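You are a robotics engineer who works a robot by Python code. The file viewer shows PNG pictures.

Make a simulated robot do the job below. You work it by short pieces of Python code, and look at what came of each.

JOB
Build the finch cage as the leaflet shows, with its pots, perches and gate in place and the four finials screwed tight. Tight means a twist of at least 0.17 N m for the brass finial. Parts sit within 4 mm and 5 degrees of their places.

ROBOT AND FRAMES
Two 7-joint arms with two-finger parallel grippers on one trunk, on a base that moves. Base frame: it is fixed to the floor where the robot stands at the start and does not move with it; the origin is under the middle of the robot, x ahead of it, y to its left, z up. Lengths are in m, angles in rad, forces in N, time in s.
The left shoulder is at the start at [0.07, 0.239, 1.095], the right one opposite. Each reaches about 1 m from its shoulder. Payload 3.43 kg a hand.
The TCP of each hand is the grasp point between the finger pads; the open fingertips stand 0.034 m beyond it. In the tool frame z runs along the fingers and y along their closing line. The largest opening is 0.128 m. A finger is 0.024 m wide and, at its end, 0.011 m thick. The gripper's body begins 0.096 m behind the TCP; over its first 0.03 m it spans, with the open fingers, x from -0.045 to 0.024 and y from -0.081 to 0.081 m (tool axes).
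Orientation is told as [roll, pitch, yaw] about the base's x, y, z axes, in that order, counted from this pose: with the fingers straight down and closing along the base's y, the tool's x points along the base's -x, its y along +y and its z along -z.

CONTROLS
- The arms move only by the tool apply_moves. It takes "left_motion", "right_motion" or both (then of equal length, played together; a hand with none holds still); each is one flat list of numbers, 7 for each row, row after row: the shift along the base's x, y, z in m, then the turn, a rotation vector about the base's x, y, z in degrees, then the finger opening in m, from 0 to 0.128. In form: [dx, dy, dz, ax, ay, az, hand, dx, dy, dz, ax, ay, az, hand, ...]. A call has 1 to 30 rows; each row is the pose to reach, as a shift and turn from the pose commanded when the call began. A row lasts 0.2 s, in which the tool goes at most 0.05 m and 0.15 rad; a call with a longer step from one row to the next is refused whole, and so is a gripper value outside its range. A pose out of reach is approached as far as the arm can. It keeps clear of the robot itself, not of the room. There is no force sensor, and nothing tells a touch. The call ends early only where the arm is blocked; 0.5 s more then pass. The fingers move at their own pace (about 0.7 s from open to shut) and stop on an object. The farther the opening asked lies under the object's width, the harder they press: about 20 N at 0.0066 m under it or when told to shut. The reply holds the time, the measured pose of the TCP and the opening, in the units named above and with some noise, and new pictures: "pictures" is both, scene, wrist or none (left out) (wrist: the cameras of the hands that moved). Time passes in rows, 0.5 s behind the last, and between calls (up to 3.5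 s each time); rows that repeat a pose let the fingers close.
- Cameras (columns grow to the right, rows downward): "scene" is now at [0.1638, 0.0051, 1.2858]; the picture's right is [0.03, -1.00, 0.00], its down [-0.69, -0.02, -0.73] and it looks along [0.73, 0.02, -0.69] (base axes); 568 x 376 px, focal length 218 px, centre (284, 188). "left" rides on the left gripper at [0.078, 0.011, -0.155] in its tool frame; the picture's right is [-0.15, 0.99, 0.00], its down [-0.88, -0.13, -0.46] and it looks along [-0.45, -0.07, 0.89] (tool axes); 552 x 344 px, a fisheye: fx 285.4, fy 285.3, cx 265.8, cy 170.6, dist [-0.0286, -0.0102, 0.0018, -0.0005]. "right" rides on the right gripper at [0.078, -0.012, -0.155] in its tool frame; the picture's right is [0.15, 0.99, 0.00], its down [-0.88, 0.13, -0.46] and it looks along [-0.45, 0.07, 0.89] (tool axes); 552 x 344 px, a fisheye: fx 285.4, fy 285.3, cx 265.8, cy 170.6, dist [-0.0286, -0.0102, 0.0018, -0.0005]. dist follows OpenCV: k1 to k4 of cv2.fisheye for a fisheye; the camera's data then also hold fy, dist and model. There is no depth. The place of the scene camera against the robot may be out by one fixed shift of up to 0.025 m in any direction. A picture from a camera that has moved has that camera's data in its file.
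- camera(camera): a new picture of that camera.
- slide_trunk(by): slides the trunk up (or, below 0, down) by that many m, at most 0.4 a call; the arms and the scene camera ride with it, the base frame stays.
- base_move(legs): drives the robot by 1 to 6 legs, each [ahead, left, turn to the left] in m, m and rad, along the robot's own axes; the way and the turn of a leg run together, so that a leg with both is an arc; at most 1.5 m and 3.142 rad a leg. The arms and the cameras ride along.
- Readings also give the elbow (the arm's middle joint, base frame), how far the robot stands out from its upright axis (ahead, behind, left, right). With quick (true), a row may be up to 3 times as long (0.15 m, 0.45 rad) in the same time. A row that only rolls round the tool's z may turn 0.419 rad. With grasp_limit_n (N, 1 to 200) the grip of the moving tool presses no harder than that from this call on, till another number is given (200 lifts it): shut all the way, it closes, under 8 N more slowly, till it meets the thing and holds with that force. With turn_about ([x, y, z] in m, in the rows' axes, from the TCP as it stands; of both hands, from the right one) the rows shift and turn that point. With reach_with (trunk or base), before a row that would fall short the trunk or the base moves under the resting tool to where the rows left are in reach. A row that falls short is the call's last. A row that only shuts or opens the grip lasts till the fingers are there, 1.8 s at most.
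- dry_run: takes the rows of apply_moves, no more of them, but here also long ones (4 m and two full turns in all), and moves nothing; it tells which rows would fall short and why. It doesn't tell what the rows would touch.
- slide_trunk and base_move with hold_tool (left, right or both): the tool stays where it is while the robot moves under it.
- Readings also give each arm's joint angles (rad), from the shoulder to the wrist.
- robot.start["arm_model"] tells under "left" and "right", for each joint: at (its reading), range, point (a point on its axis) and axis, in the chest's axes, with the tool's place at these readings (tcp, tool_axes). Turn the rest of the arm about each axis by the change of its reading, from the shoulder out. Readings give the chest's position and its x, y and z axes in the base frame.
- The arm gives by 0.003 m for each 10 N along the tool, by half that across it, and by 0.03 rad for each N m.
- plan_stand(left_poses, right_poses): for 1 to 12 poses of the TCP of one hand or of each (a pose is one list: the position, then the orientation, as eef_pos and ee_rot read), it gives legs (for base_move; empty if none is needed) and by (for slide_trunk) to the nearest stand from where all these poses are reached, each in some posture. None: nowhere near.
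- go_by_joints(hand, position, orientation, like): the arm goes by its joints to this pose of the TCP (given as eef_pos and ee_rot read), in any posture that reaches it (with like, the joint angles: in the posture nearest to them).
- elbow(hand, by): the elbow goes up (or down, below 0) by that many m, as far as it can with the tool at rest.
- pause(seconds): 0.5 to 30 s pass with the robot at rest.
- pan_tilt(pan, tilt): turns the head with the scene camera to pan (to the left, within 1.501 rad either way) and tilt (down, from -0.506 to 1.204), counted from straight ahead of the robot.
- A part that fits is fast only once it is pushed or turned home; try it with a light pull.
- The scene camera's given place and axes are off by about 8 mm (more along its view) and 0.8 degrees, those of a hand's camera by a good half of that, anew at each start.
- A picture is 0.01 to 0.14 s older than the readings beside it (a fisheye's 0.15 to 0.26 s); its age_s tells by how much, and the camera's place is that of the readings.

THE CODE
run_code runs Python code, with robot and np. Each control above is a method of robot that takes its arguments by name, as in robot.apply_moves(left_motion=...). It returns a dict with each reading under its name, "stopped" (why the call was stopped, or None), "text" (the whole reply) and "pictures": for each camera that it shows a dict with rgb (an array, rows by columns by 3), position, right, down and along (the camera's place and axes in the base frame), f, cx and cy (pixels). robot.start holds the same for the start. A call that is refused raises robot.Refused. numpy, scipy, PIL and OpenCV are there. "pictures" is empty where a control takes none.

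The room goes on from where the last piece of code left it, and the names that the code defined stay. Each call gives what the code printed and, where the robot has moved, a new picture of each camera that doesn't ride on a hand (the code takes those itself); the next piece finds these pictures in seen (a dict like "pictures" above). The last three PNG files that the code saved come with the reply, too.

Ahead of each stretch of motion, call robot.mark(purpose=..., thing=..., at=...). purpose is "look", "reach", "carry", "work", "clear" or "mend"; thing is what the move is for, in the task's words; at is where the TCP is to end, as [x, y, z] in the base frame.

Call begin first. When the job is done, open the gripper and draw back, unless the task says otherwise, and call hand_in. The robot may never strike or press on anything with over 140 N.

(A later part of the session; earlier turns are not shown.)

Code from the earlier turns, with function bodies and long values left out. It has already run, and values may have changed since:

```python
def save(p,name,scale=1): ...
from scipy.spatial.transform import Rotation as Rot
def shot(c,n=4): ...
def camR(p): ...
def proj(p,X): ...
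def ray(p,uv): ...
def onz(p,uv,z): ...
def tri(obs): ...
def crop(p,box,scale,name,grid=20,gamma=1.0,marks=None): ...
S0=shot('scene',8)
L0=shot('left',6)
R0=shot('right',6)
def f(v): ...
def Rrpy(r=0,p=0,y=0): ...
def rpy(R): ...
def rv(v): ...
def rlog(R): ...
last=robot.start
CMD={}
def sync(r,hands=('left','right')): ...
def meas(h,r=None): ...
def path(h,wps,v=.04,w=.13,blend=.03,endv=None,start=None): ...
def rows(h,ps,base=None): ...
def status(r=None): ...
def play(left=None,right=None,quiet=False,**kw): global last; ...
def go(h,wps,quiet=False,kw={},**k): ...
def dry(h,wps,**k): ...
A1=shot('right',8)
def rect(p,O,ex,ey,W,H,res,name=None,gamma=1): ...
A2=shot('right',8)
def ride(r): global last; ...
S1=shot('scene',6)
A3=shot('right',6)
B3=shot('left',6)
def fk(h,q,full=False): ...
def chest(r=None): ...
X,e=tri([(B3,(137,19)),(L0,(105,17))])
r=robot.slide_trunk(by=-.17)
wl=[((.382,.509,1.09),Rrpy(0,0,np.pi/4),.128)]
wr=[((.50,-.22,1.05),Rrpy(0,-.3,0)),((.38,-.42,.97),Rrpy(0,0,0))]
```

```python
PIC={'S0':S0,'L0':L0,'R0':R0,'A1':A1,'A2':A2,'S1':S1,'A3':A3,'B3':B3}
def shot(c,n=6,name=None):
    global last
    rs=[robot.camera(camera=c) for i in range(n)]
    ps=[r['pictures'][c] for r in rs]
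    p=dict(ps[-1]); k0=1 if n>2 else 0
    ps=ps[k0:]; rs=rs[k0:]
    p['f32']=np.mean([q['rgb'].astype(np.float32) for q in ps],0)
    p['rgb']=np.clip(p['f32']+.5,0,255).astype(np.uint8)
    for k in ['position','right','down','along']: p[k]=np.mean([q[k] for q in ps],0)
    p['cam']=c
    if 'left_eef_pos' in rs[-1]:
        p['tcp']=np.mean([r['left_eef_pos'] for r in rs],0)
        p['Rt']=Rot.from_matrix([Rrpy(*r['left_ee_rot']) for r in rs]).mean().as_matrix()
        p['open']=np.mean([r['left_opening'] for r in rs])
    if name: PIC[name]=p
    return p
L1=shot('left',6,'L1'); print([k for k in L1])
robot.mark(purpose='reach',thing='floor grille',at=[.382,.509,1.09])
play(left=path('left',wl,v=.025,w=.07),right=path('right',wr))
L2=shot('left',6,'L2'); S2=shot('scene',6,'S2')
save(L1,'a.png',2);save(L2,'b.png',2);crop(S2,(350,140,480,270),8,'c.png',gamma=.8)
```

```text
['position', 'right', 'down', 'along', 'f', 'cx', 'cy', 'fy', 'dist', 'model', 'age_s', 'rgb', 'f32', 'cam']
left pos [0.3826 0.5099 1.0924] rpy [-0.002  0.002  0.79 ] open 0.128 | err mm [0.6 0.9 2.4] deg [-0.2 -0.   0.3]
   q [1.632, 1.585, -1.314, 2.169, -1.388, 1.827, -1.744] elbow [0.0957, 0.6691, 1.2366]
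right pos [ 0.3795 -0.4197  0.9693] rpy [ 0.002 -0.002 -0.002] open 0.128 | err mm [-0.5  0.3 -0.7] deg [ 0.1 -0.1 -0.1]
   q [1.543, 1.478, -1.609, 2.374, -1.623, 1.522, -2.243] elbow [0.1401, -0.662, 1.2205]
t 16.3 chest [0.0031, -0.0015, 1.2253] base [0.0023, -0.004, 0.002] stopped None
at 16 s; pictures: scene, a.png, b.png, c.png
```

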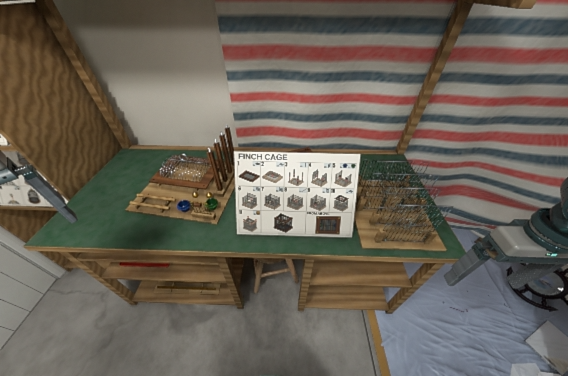

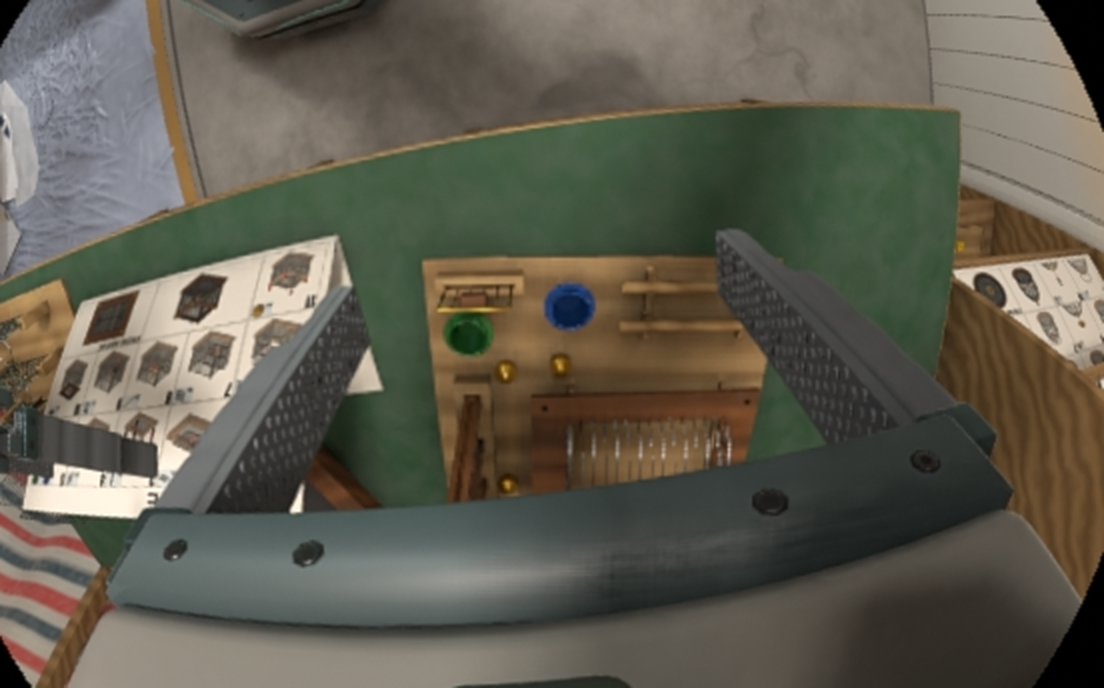

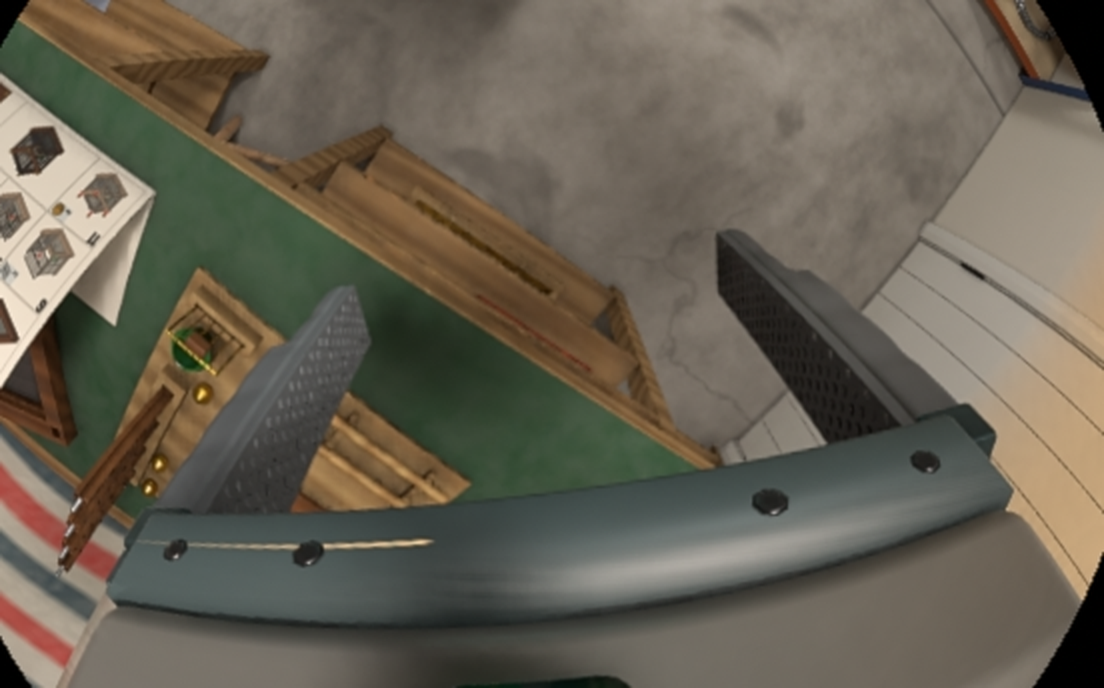

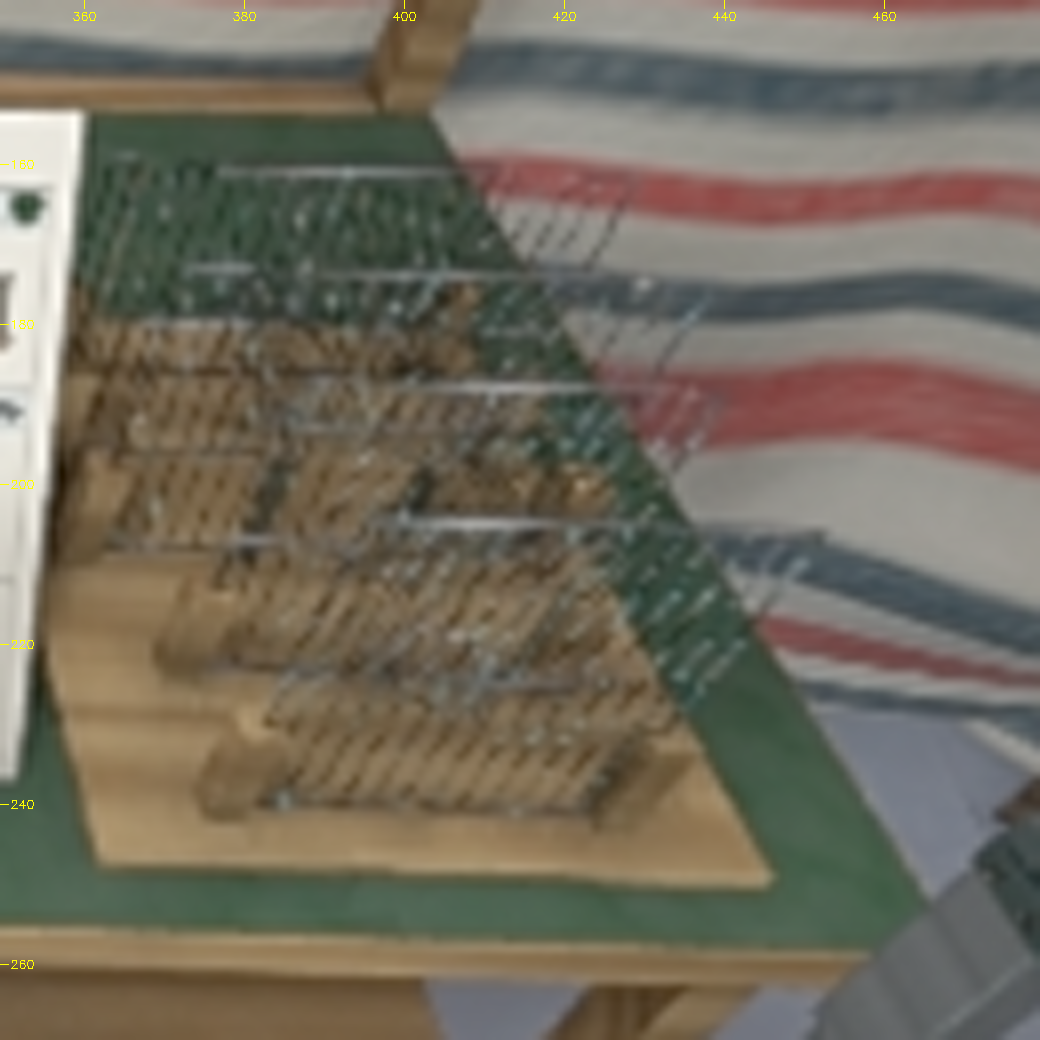

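```python
def ride(r):
    global last
    dh=r['robot x, y, heading'][2]-last['robot x, y, heading'][2]
    last=r
    for h in ('left','right'):
        p,R=meas(h,r); CMD[h][0]=p; CMD[h][1]=rv([0,0,dh])@CMD[h][1]
robot.mark(purpose='reach',thing='floor grille',at=[.89,0,1.09])
r=robot.base_move(legs=[[.280,.015,-np.pi/4]]); ride(r); status(); print(r['text'])
L3=shot('left',8,'L3'); S3=shot('scene',6,'S3')
save(L3,'a.png',2.5);save(S3,'b.png',2.5)
```

```text
left pos [ 0.897  -0.0147  1.0905] rpy [ 0.     0.002 -0.012] open 0.128 | err mm [0. 0. 0.] deg [0.  0.1 0.3]
   q [1.632, 1.585, -1.314, 2.169, -1.388, 1.829, -1.744] elbow [0.8123, 0.3038, 1.2363]
right pos [ 0.23   -0.6616  0.969 ] rpy [ 0.002  0.005 -0.801] open 0.128 | err mm [0. 0. 0.] deg [0.3 0.1 0.1]
   q [1.543, 1.475, -1.609, 2.37, -1.618, 1.527, -2.243] elbow [-0.1079, -0.6602, 1.2192]
t 19.2 chest [0.2675, -0.0982, 1.2262] base [0.2671, -0.0966, -0.801] stopped None
time: 19.2
left_eef_pos: [0.897, -0.0147, 1.0905]
left_ee_rot: [0.0, 0.002, -0.012]
left_opening: 0.128
left_joint angles: [1.632, 1.585, -1.314, 2.169, -1.388, 1.829, -1.744]
left_elbow: [0.8123, 0.3038, 1.2363]
right_eef_pos: [0.23, -0.6616, 0.969]
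right_ee_rot: [0.002, 0.005, -0.801]
right_opening: 0.128
right_joint angles: [1.543, 1.475, -1.609, 2.37, -1.618, 1.527, -2.243]
right_elbow: [-0.1079, -0.6602, 1.2192]
trunk travel left (down, up): [-0.706, 0.234]
robot x, y, heading: [0.2671, -0.0966, -0.801]
stands out: [0.449, 0.299, 0.741, 0.736]
chest position: [0.2675, -0.0982, 1.2262]
chest axes: [[0.6975, -0.7166, -0.0025], [0.7166, 0.6975, -0.0001], [0.0018, -0.0017, 1.0]]
head pan, tilt: [0.035, 0.752]
at 19 s; pictures: scene, a.png, b.png
```

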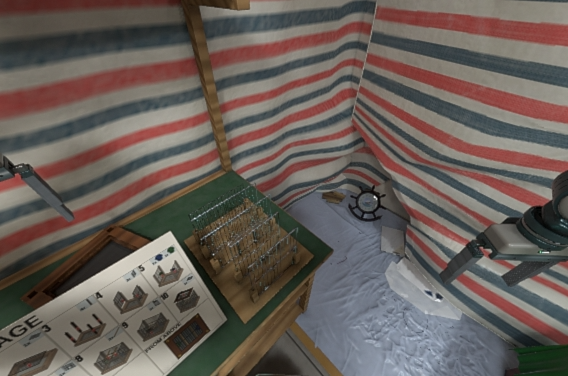

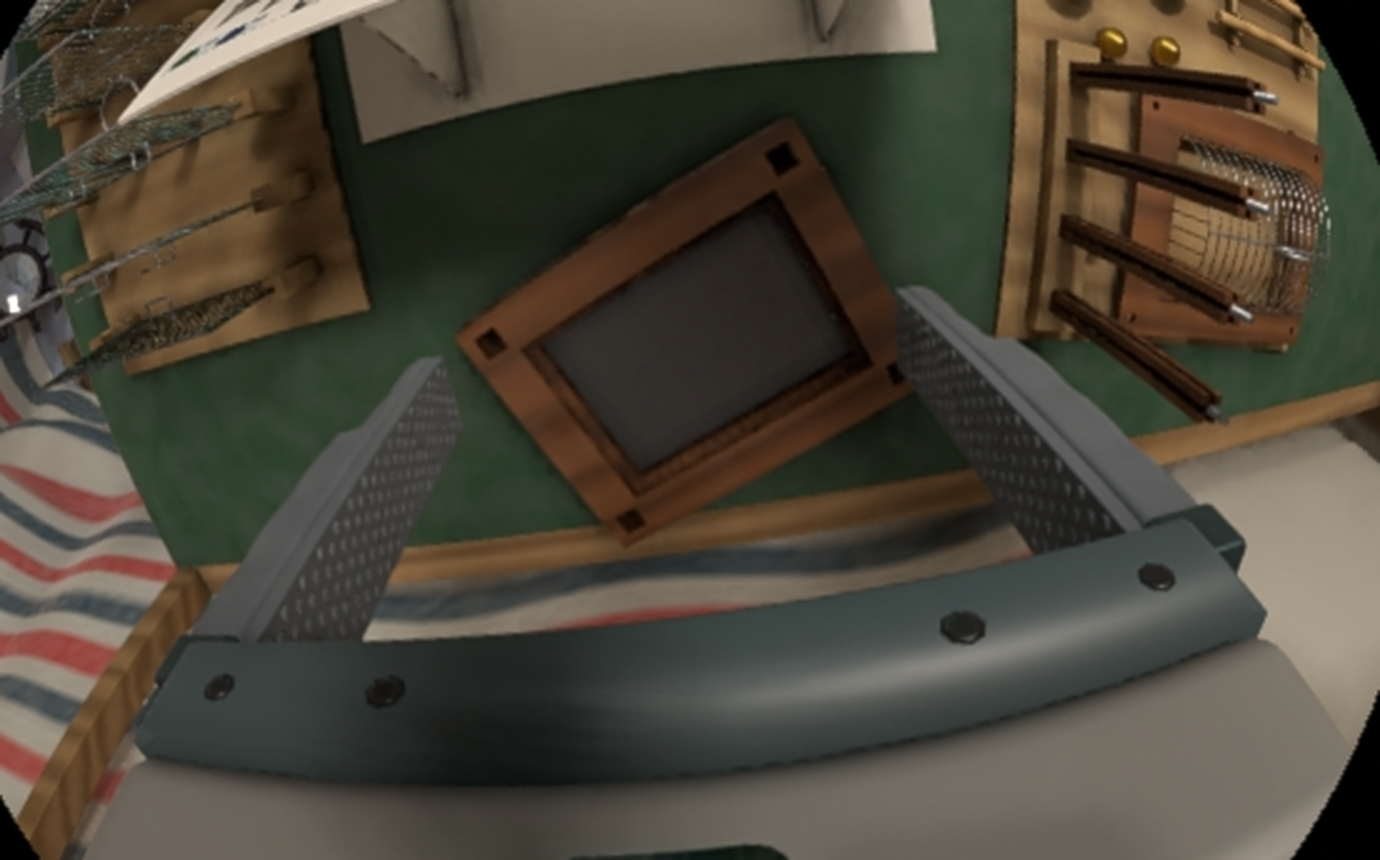

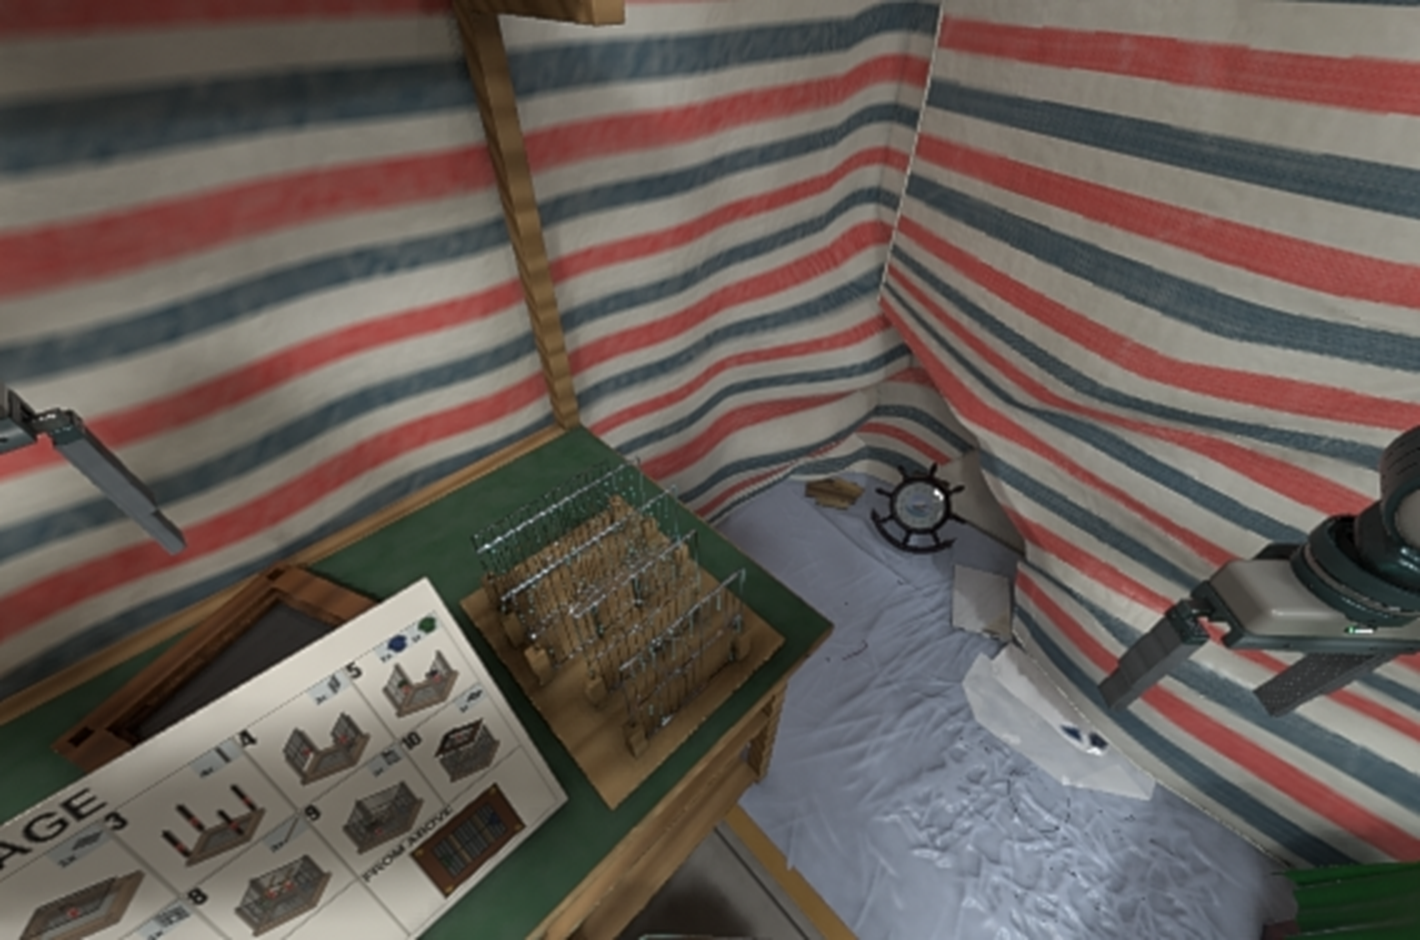

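```python
crop(L3,(0,0,170,170),7,'a.png',gamma=.7); crop(L3,(170,35,380,230),6,'b.png',gamma=.55); crop(L3,(390,0,552,180),7,'c.png',gamma=.6)
print(robot.camera(camera='left').keys())
```

```text
dict_keys(['stopped', 'text', 'taken', 'pictures'])
at 19 s; pictures: a.png, b.png, c.png
```

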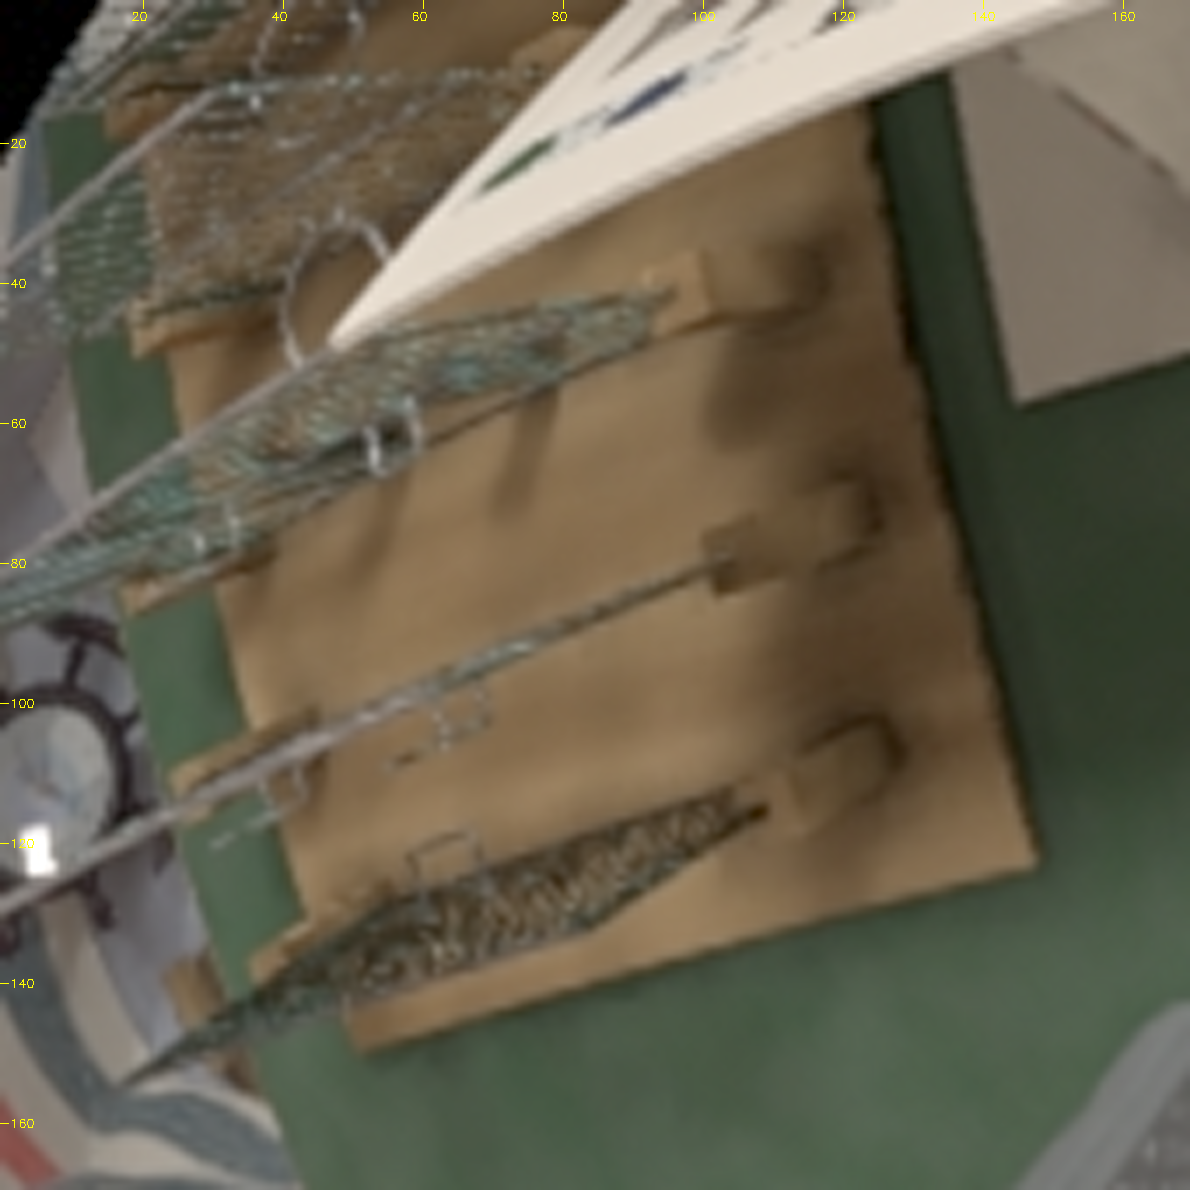

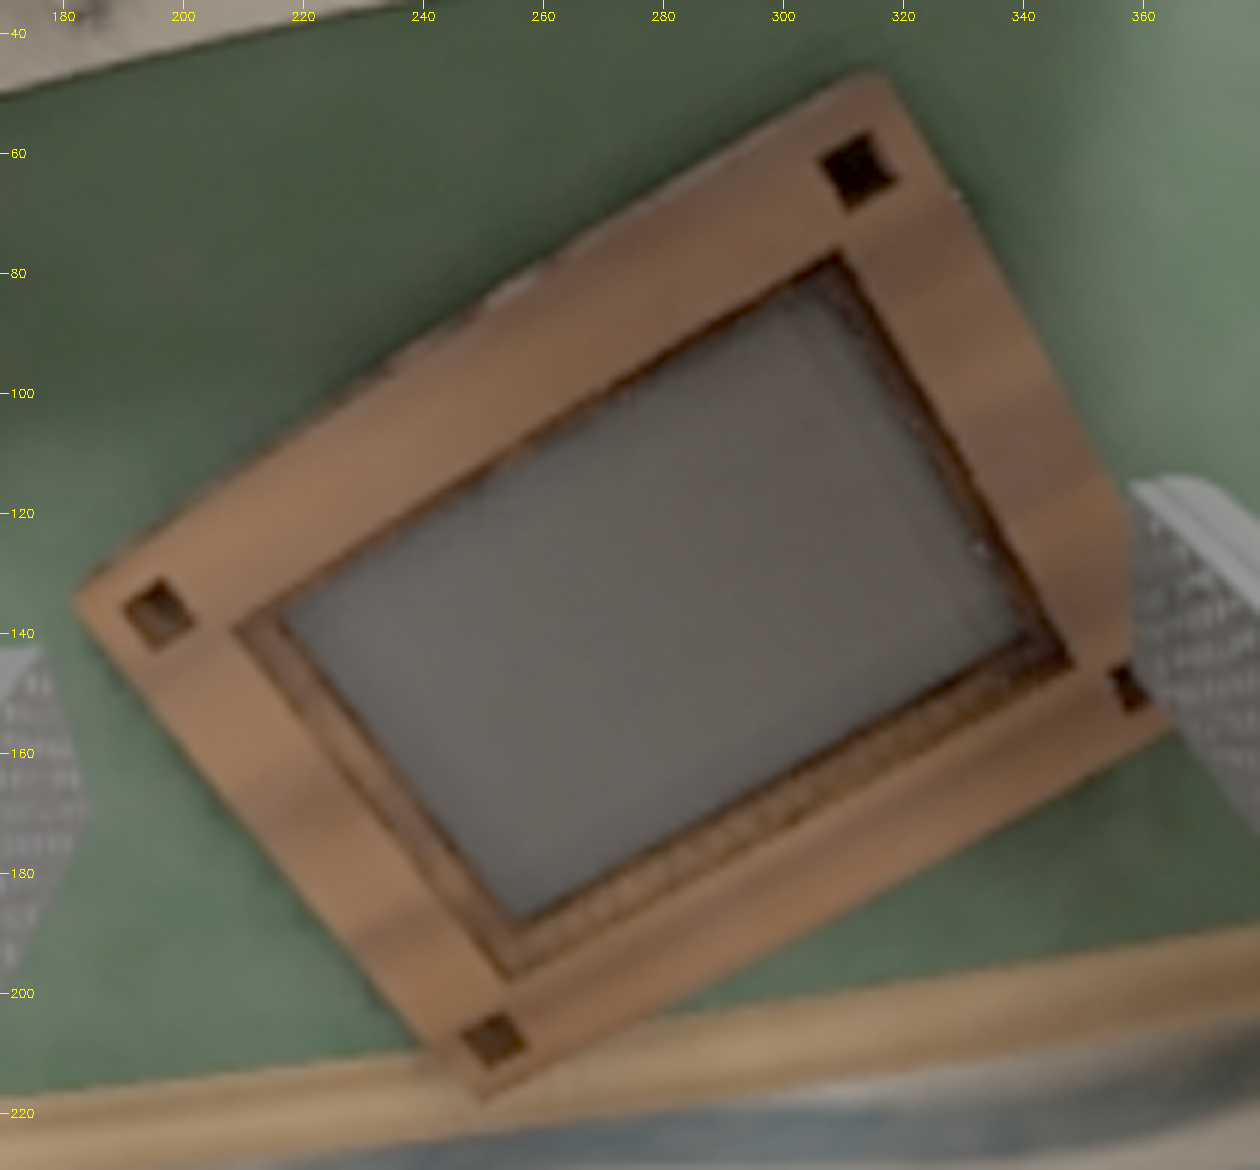

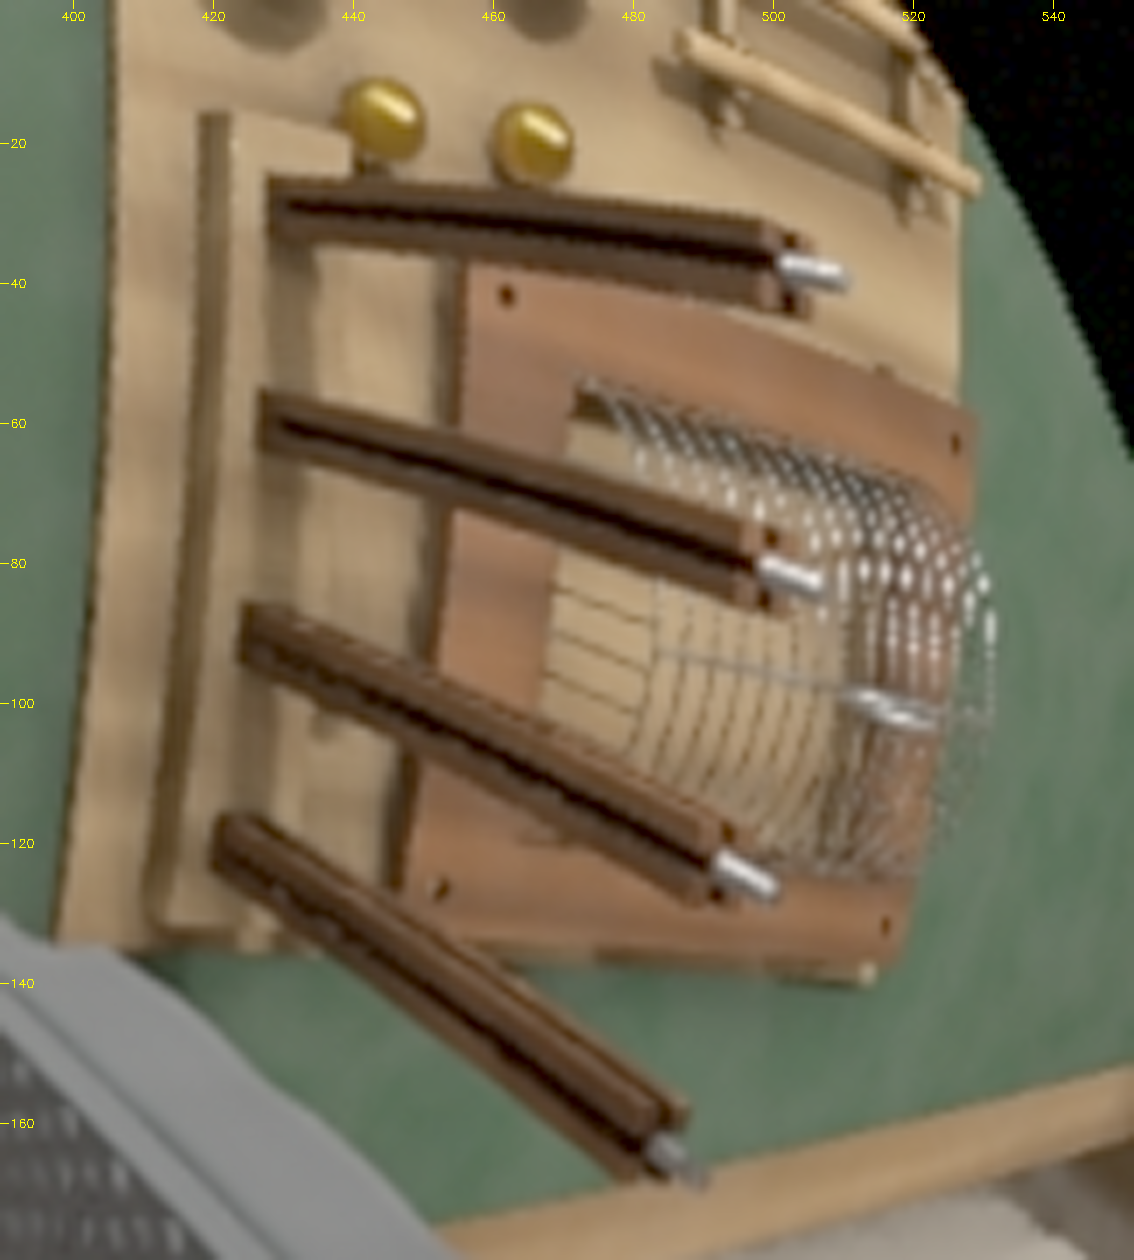

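```python
# nominal mount from reading
p0,R0_=meas('left')
Rm=R0_.T@camR(L3); tm=R0_.T@(L3['position']-p0); print(Rm.T,tm)
ms=[]
def toolcam(p,Rm,tm):
    q=dict(p); q['position']=tm; q['right'],q['down'],q['along']=Rm.T; return q
TC=toolcam(L3,Rm,tm)
pts=np.array([[sx*.012,sy*y,z] for sx in(-1,1) for sy in (-1,1) for y in (.064,.075) for z in (.034,0,-.05)])
uv=proj(TC,pts)
crop(L2,(100,125,200,225),11,'a.png',marks=uv,gamma=.7,grid=10); crop(L2,(340,100,440,200),11,'b.png',marks=uv,gamma=.6,grid=10)
```

```text
[[-0.1448  0.9895  0.003 ]
 [-0.8803 -0.1274 -0.457 ]
 [-0.4518 -0.0688  0.8895]] [ 0.0767  0.0112 -0.1553]
at 19 s; pictures: a.png, b.png
```

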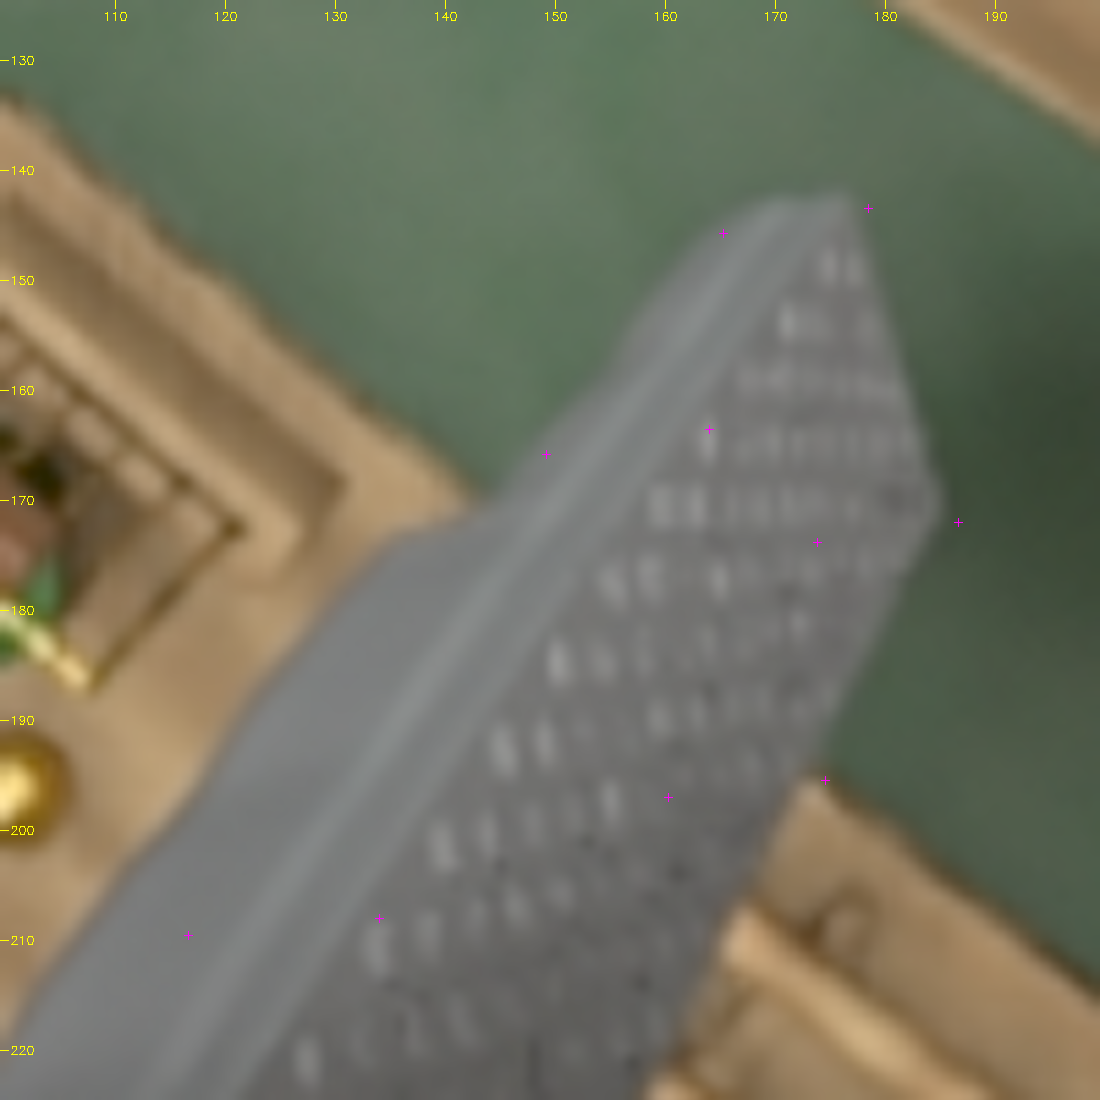

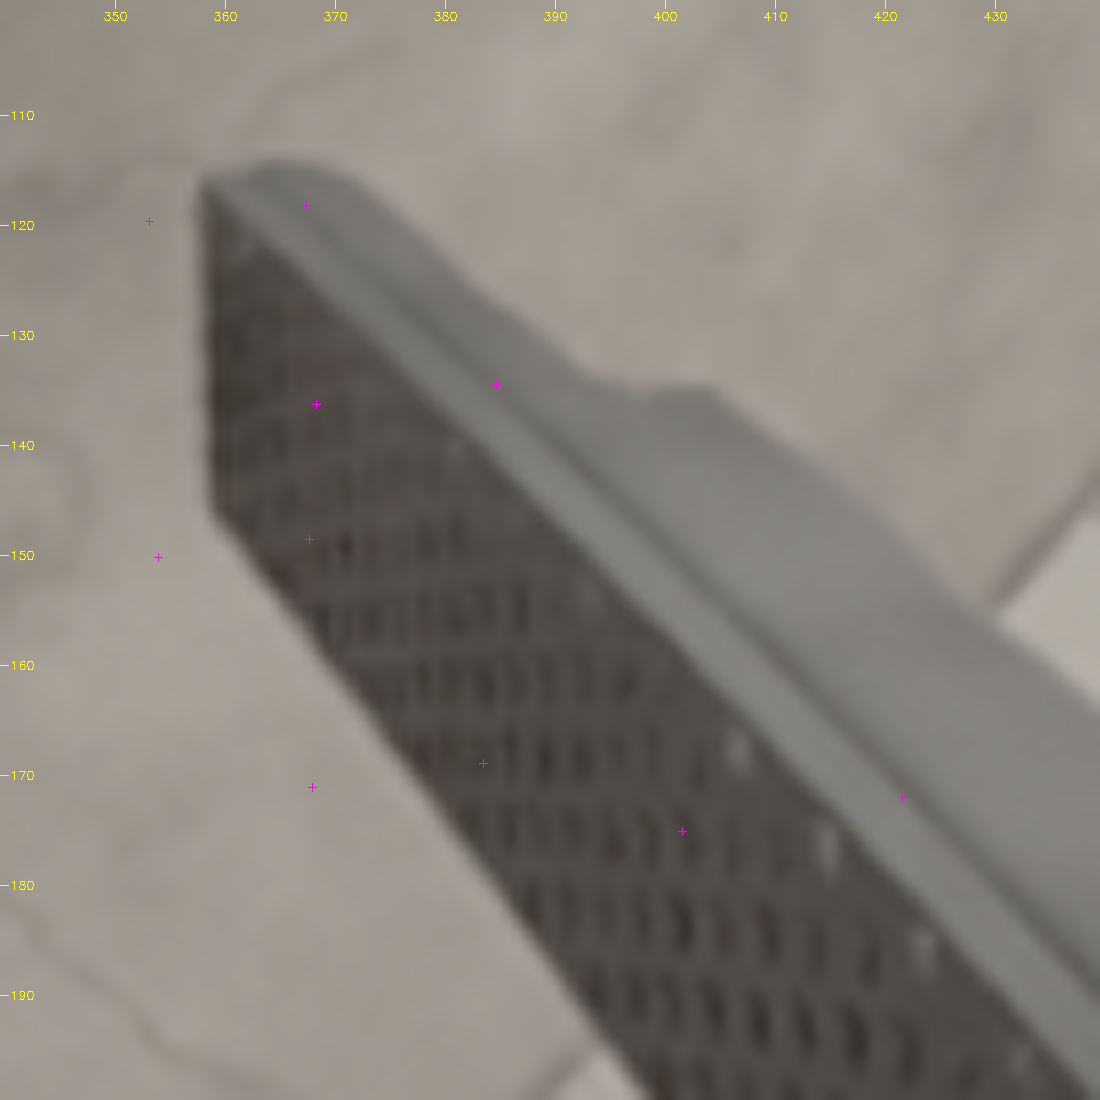

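```python
for p,t,e in [(L0,(0.5666,0.4104,1.0171),(-.001,.003,.001)),(B3,(0.5656,0.4112,1.3168),(-.001,.004,.001)),(L1,(0.5656,0.4101,1.1488),(-.001,.003,.001)),(L2,(0.3826,0.5099,1.0924),(-.002,.002,.79)),(L3,(0.897,-0.0147,1.0905),(0,.002,-.012))]:
    R=Rrpy(*e); print(R.T@(p['position']-t),np.degrees(rlog(R.T@camR(p))))
for i in range(5):
    r=robot.camera(camera='left'); p=r['pictures']['left']; print(p['position'],p['right'],p['along'],r['taken'])
print(r['text'])
```

```text
[ 0.0779  0.0129 -0.1562] [-20.1043 -23.3399  96.4834]
[ 0.0765  0.0112 -0.1551] [-20.0054 -23.4065  96.4636]
[ 0.0778  0.0113 -0.1547] [-19.9639 -23.37    96.2941]
[ 0.0794  0.0113 -0.1533] [-19.9581 -23.2902  96.4427]
[ 0.0767  0.0112 -0.1553] [-19.9771 -23.4051  96.2313]
[ 0.8208 -0.0026  1.246 ] [ 0.1566  0.9877 -0.0033] [ 0.4491 -0.0742 -0.8904] 
[ 0.8208 -0.0026  1.246 ] [ 0.1566  0.9877 -0.0033] [ 0.4491 -0.0742 -0.8904] 
[ 0.8208 -0.0026  1.246 ] [ 0.1566  0.9877 -0.0033] [ 0.4491 -0.0742 -0.8904] 
[ 0.8208 -0.0026  1.246 ] [ 0.1566  0.9877 -0.0033] [ 0.4491 -0.0742 -0.8904] 
[ 0.8208 -0.0026  1.246 ] [ 0.1566  0.9877 -0.0033] [ 0.4491 -0.0742 -0.8904] 
taken
at 19 s; pictures: none, as the robot has not moved
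```

```python
print(onz(L2,[(133.5,27.5),(193.5,64),(307.5,143.5)],0)); print(onz(L0,[(156.5,84),(236.5,66.5)],0)); print(onz(R0,[(268,74.5),(344,89)],0))
crop(S3,(175,170,325,330),7,'a.png',gamma=.8,grid=10)
print(onz(L3,[(312.5,63),(195.8,137),(251.8,207.7)],.785))
print(onz(L3,[(309.5,75.7),(208,139),(254.5,198.3),(348.7,145.3)],.785))
print(onz(L3,[(118,109),(113,73),(105,38),(148,122.5),(51.5,150)],.757))
```

```text
[[ 0.6048 -0.083   0.    ]
 [ 0.5988  0.2686  0.    ]
 [ 0.5966  0.9096  0.    ]]
[[ 0.595  -0.0728  0.    ]
 [ 0.5928  0.2857  0.    ]]
[[ 0.5967 -0.0767  0.    ]
 [ 0.6011  0.268   0.    ]]
[[ 0.8734  0.0634  0.785 ]
 [ 0.9687 -0.1522  0.785 ]
 [ 1.1297 -0.0809  0.785 ]]
[[ 0.8939  0.0559  0.785 ]
 [ 0.9763 -0.1312  0.785 ]
 [ 1.1089 -0.0718  0.785 ]
 [ 1.0261  0.1137  0.785 ]]
[[ 0.8901 -0.3061  0.757 ]
 [ 0.8182 -0.296   0.757 ]
 [ 0.7456 -0.2969  0.757 ]
 [ 0.9311 -0.2488  0.757 ]
 [ 0.9346 -0.5364  0.757 ]]
at 19 s; pictures: a.png
```

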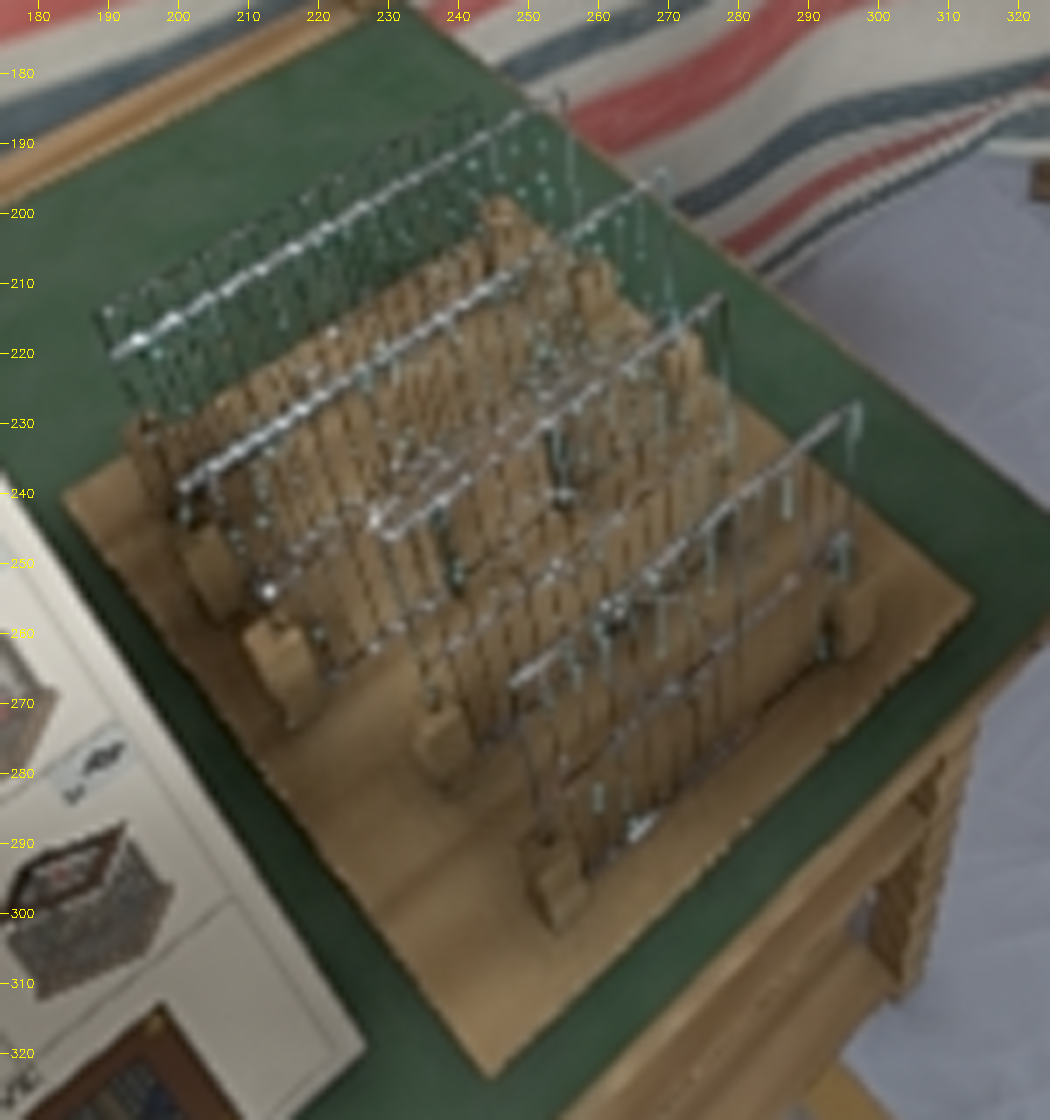

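```python
robot.mark(purpose='reach',thing='floor grille',at=[.89,-.40,1.03])
r=robot.base_move(legs=[[0,0,.175]]); ride(r); status()
L4=shot('left',8,'L4')
wr=[((.50,-.58,1.04),Rrpy(0,0,.3),.09),((.885,-.41,1.04),Rrpy(0,0,np.pi/2),.04)]
dry('right',wr+[((.89,-.41,.88),)])
save(L4,'a.png',2.5)
```

```text
left pos [0.8716 0.0943 1.0921] rpy [-0.002  0.     0.167] open 0.128 | err mm [0. 0. 0.] deg [-0.1 -0.   0.4]
   q [1.634, 1.585, -1.314, 2.169, -1.388, 1.827, -1.744] elbow [0.7308, 0.3918, 1.238]
right pos [ 0.3302 -0.6594  0.9683] rpy [ 0.001  0.003 -0.625] open 0.128 | err mm [0. 0. 0.] deg [ 0.1  0.1 -0. ]
   q [1.543, 1.475, -1.609, 2.372, -1.618, 1.527, -2.243] elbow [-0.003, -0.7166, 1.2176]
t 20.5 chest [0.2672, -0.0981, 1.2262] base [0.2663, -0.0969, -0.623] stopped None
right hand would fall short: row 2, 3 (row 2: joint 7 at its end (1 is at the shoulder); short by 0.315 m and 0.977 rad; another posture of the arm reaches the last pose; with reach_with the robot looks for a place from which the rows are in reach)
at 20 s; pictures: scene, a.png
```

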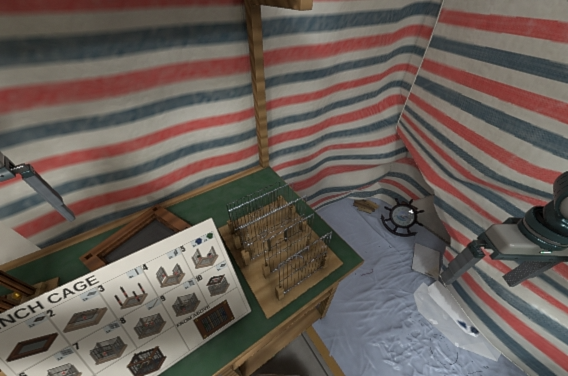

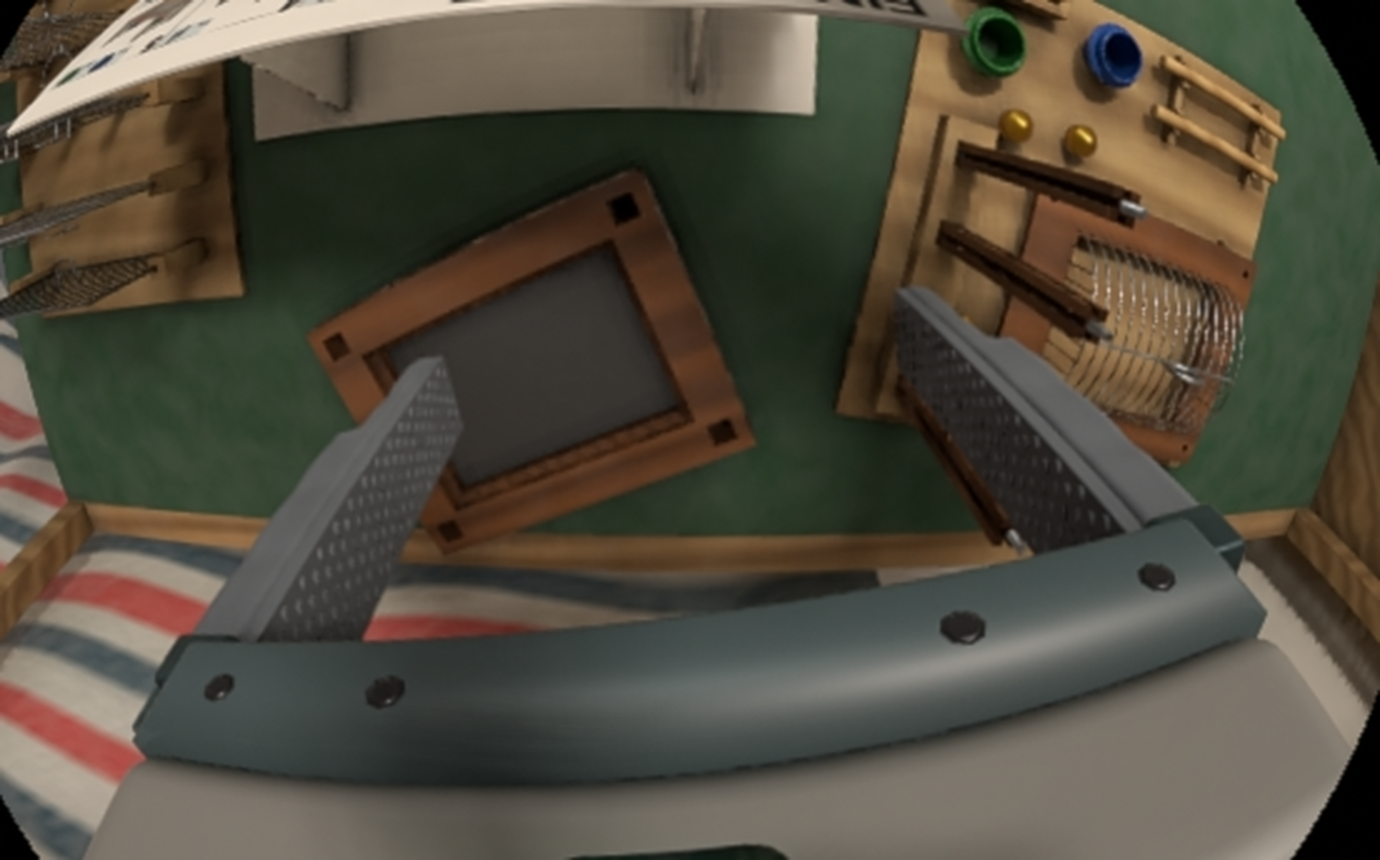

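```python
crop(S1,(200,60,260,190),8,'a.png',grid=10); crop(A3,(300,80,380,260),6,'b.png',grid=10); crop(S2,(205,0,265,150),7,'c.png',grid=10)
```

```text
at 20 s; pictures: a.png, b.png, c.png
```

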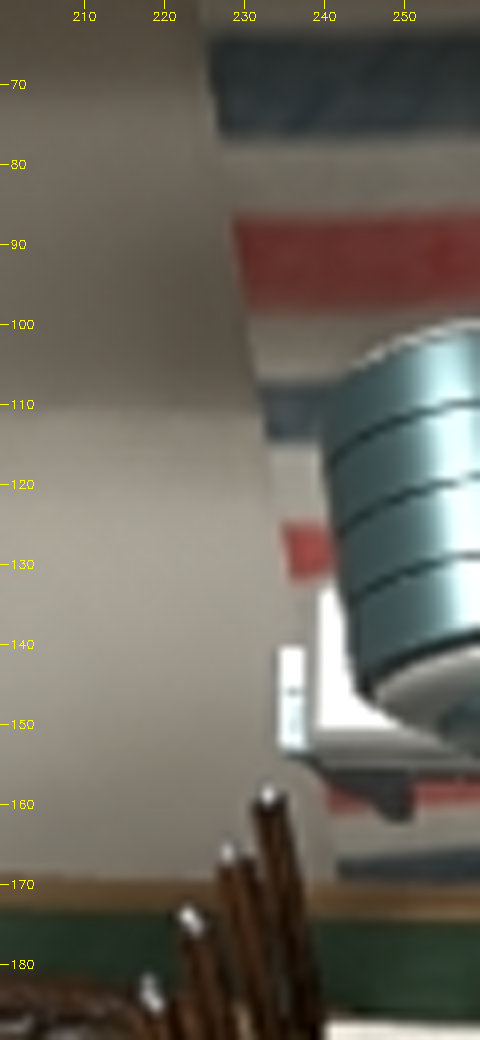

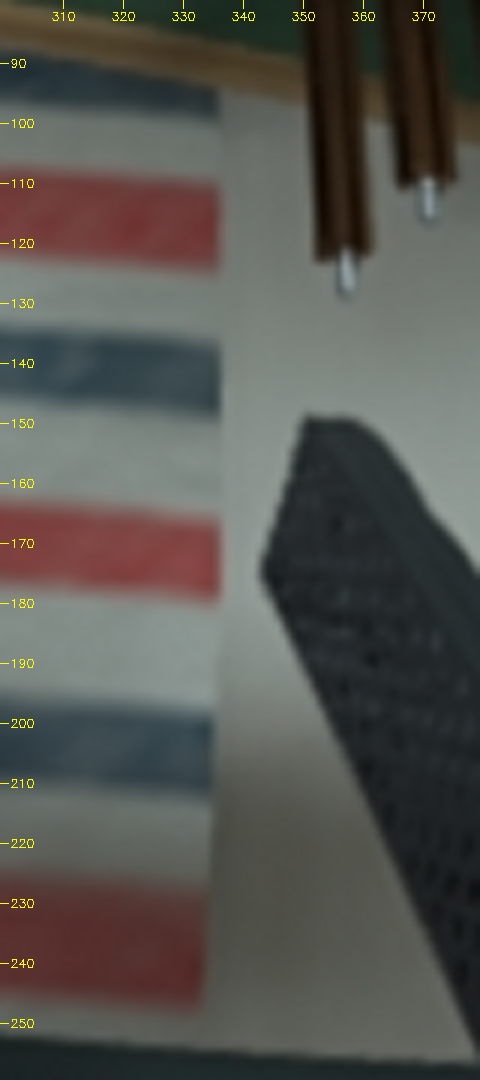

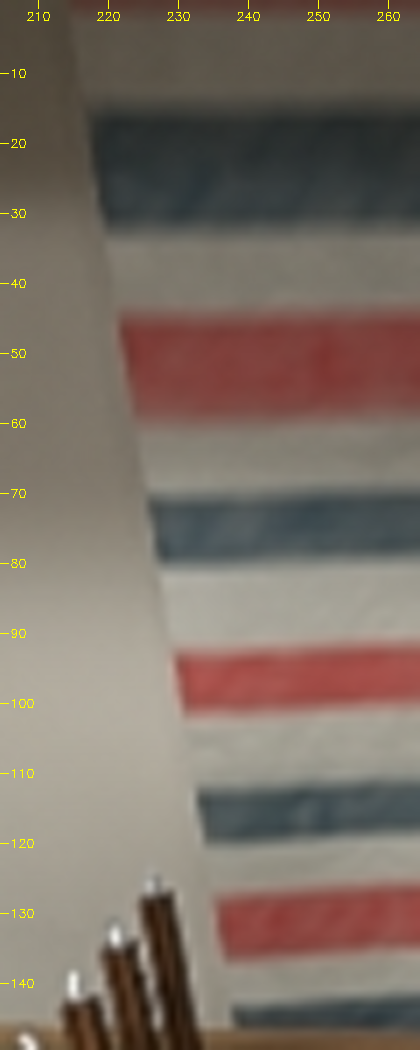

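```python
print(tri([(S1,(228.5,87)),(A3,(333,247.5)),(S2,(221.5,45))]))
print(tri([(S1,(234.5,125)),(A3,(336,180)),(S2,(229.5,92.7))]))
print(tri([(S1,(240.5,160.5)),(A3,(336,110)),(S2,(236.7,137))]))
print(onz(L3,[(80,228),(551,152)],.77), onz(L4,[(35,203),(520,204),(35,213),(515,215)],.77))
```

```text
(array([1.2471, 0.3079, 1.2236]), [array([ 0.3, -0.3]), array([0.8, 0.3]), array([0.2, 0.6])])
(array([1.2561, 0.3114, 1.0218]), [array([ 0.4, -0.2]), array([0.6, 0.6]), array([-0. ,  0.6])])
(array([1.2756, 0.3176, 0.7648]), [array([0.3, 0.5]), array([0.3, 1.6]), array([0. , 0.4])])
[[ 1.1522 -0.5487  0.77  ]
 [ 1.1323  0.8216  0.77  ]] [[ 1.1529 -0.5455  0.77  ]
 [ 1.1339  0.8673  0.77  ]
 [ 1.1892 -0.5664  0.77  ]
 [ 1.174   0.866   0.77  ]]
at 20 s; pictures: none, as the robot has not moved
```

```python
def onplane(p,uv,P0,n):
    d=ray(p,uv); n=np.array(n,float); t=((np.array(P0)-p['position'])@n)/(d@n); return p['position']+d*t[...,None]
print(onplane(S3,[(188,214),(243,184)],(.89,0,0),(1,0,0)),onplane(S3,[(190.5,220.5),(254.5,182.5)],(.82,0,0),(1,0,0)))
wr=[((.52,-.58,1.05),Rrpy(0,0,-1.0),.09),((.80,-.43,1.04),Rrpy(0,0,-1.5),.05),((.885,-.41,1.0),Rrpy(0,0,-np.pi/2),.04)]
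r=dry('right',wr+[((.89,-.41,.89),)])
```

```text
[[ 0.89   -0.2949  0.9087]
 [ 0.89   -0.4977  0.904 ]] [[ 0.82   -0.2819  0.9527]
 [ 0.82   -0.4997  0.9549]]
every row is in reach
at 20 s; pictures: scene
```

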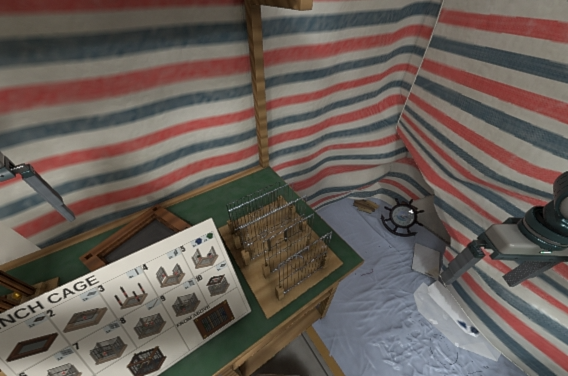

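```python
robot.mark(purpose='reach',thing='floor grille',at=[.888,-.40,1.01])
wr=[((.52,-.58,1.05),Rrpy(0,0,-1.0),.09),((.80,-.43,1.045),Rrpy(0,0,-1.5),.05),((.888,-.40,1.01),Rrpy(0,0,-np.pi/2),.04)]
go('right',wr)
A4=shot('right',8,'A4'); save(A4,'a.png',2.5)
```

```text
left pos [0.8732 0.0948 1.0904] rpy [-0.002  0.002  0.167] open 0.128 | err mm [ 1.6  0.5 -1.7] deg [-0.1  0.1  0.4]
   q [1.635, 1.587, -1.312, 2.178, -1.386, 1.831, -1.737] elbow [0.7291, 0.3901, 1.2361]
right pos [ 0.8861 -0.3993  1.0113] rpy [ 0.002 -0.001 -1.567] open 0.04 | err mm [-1.9  0.7  1.3] deg [-0.1 -0.1  0.2]
   q [1.623, -0.082, -1.597, 1.019, -1.515, 1.567, -1.096] elbow [0.5645, -0.5224, 1.2482]
t 25.8 chest [0.272, -0.0967, 1.2258] base [0.2663, -0.0969, -0.623] stopped None
at 26 s; pictures: scene, a.png
```

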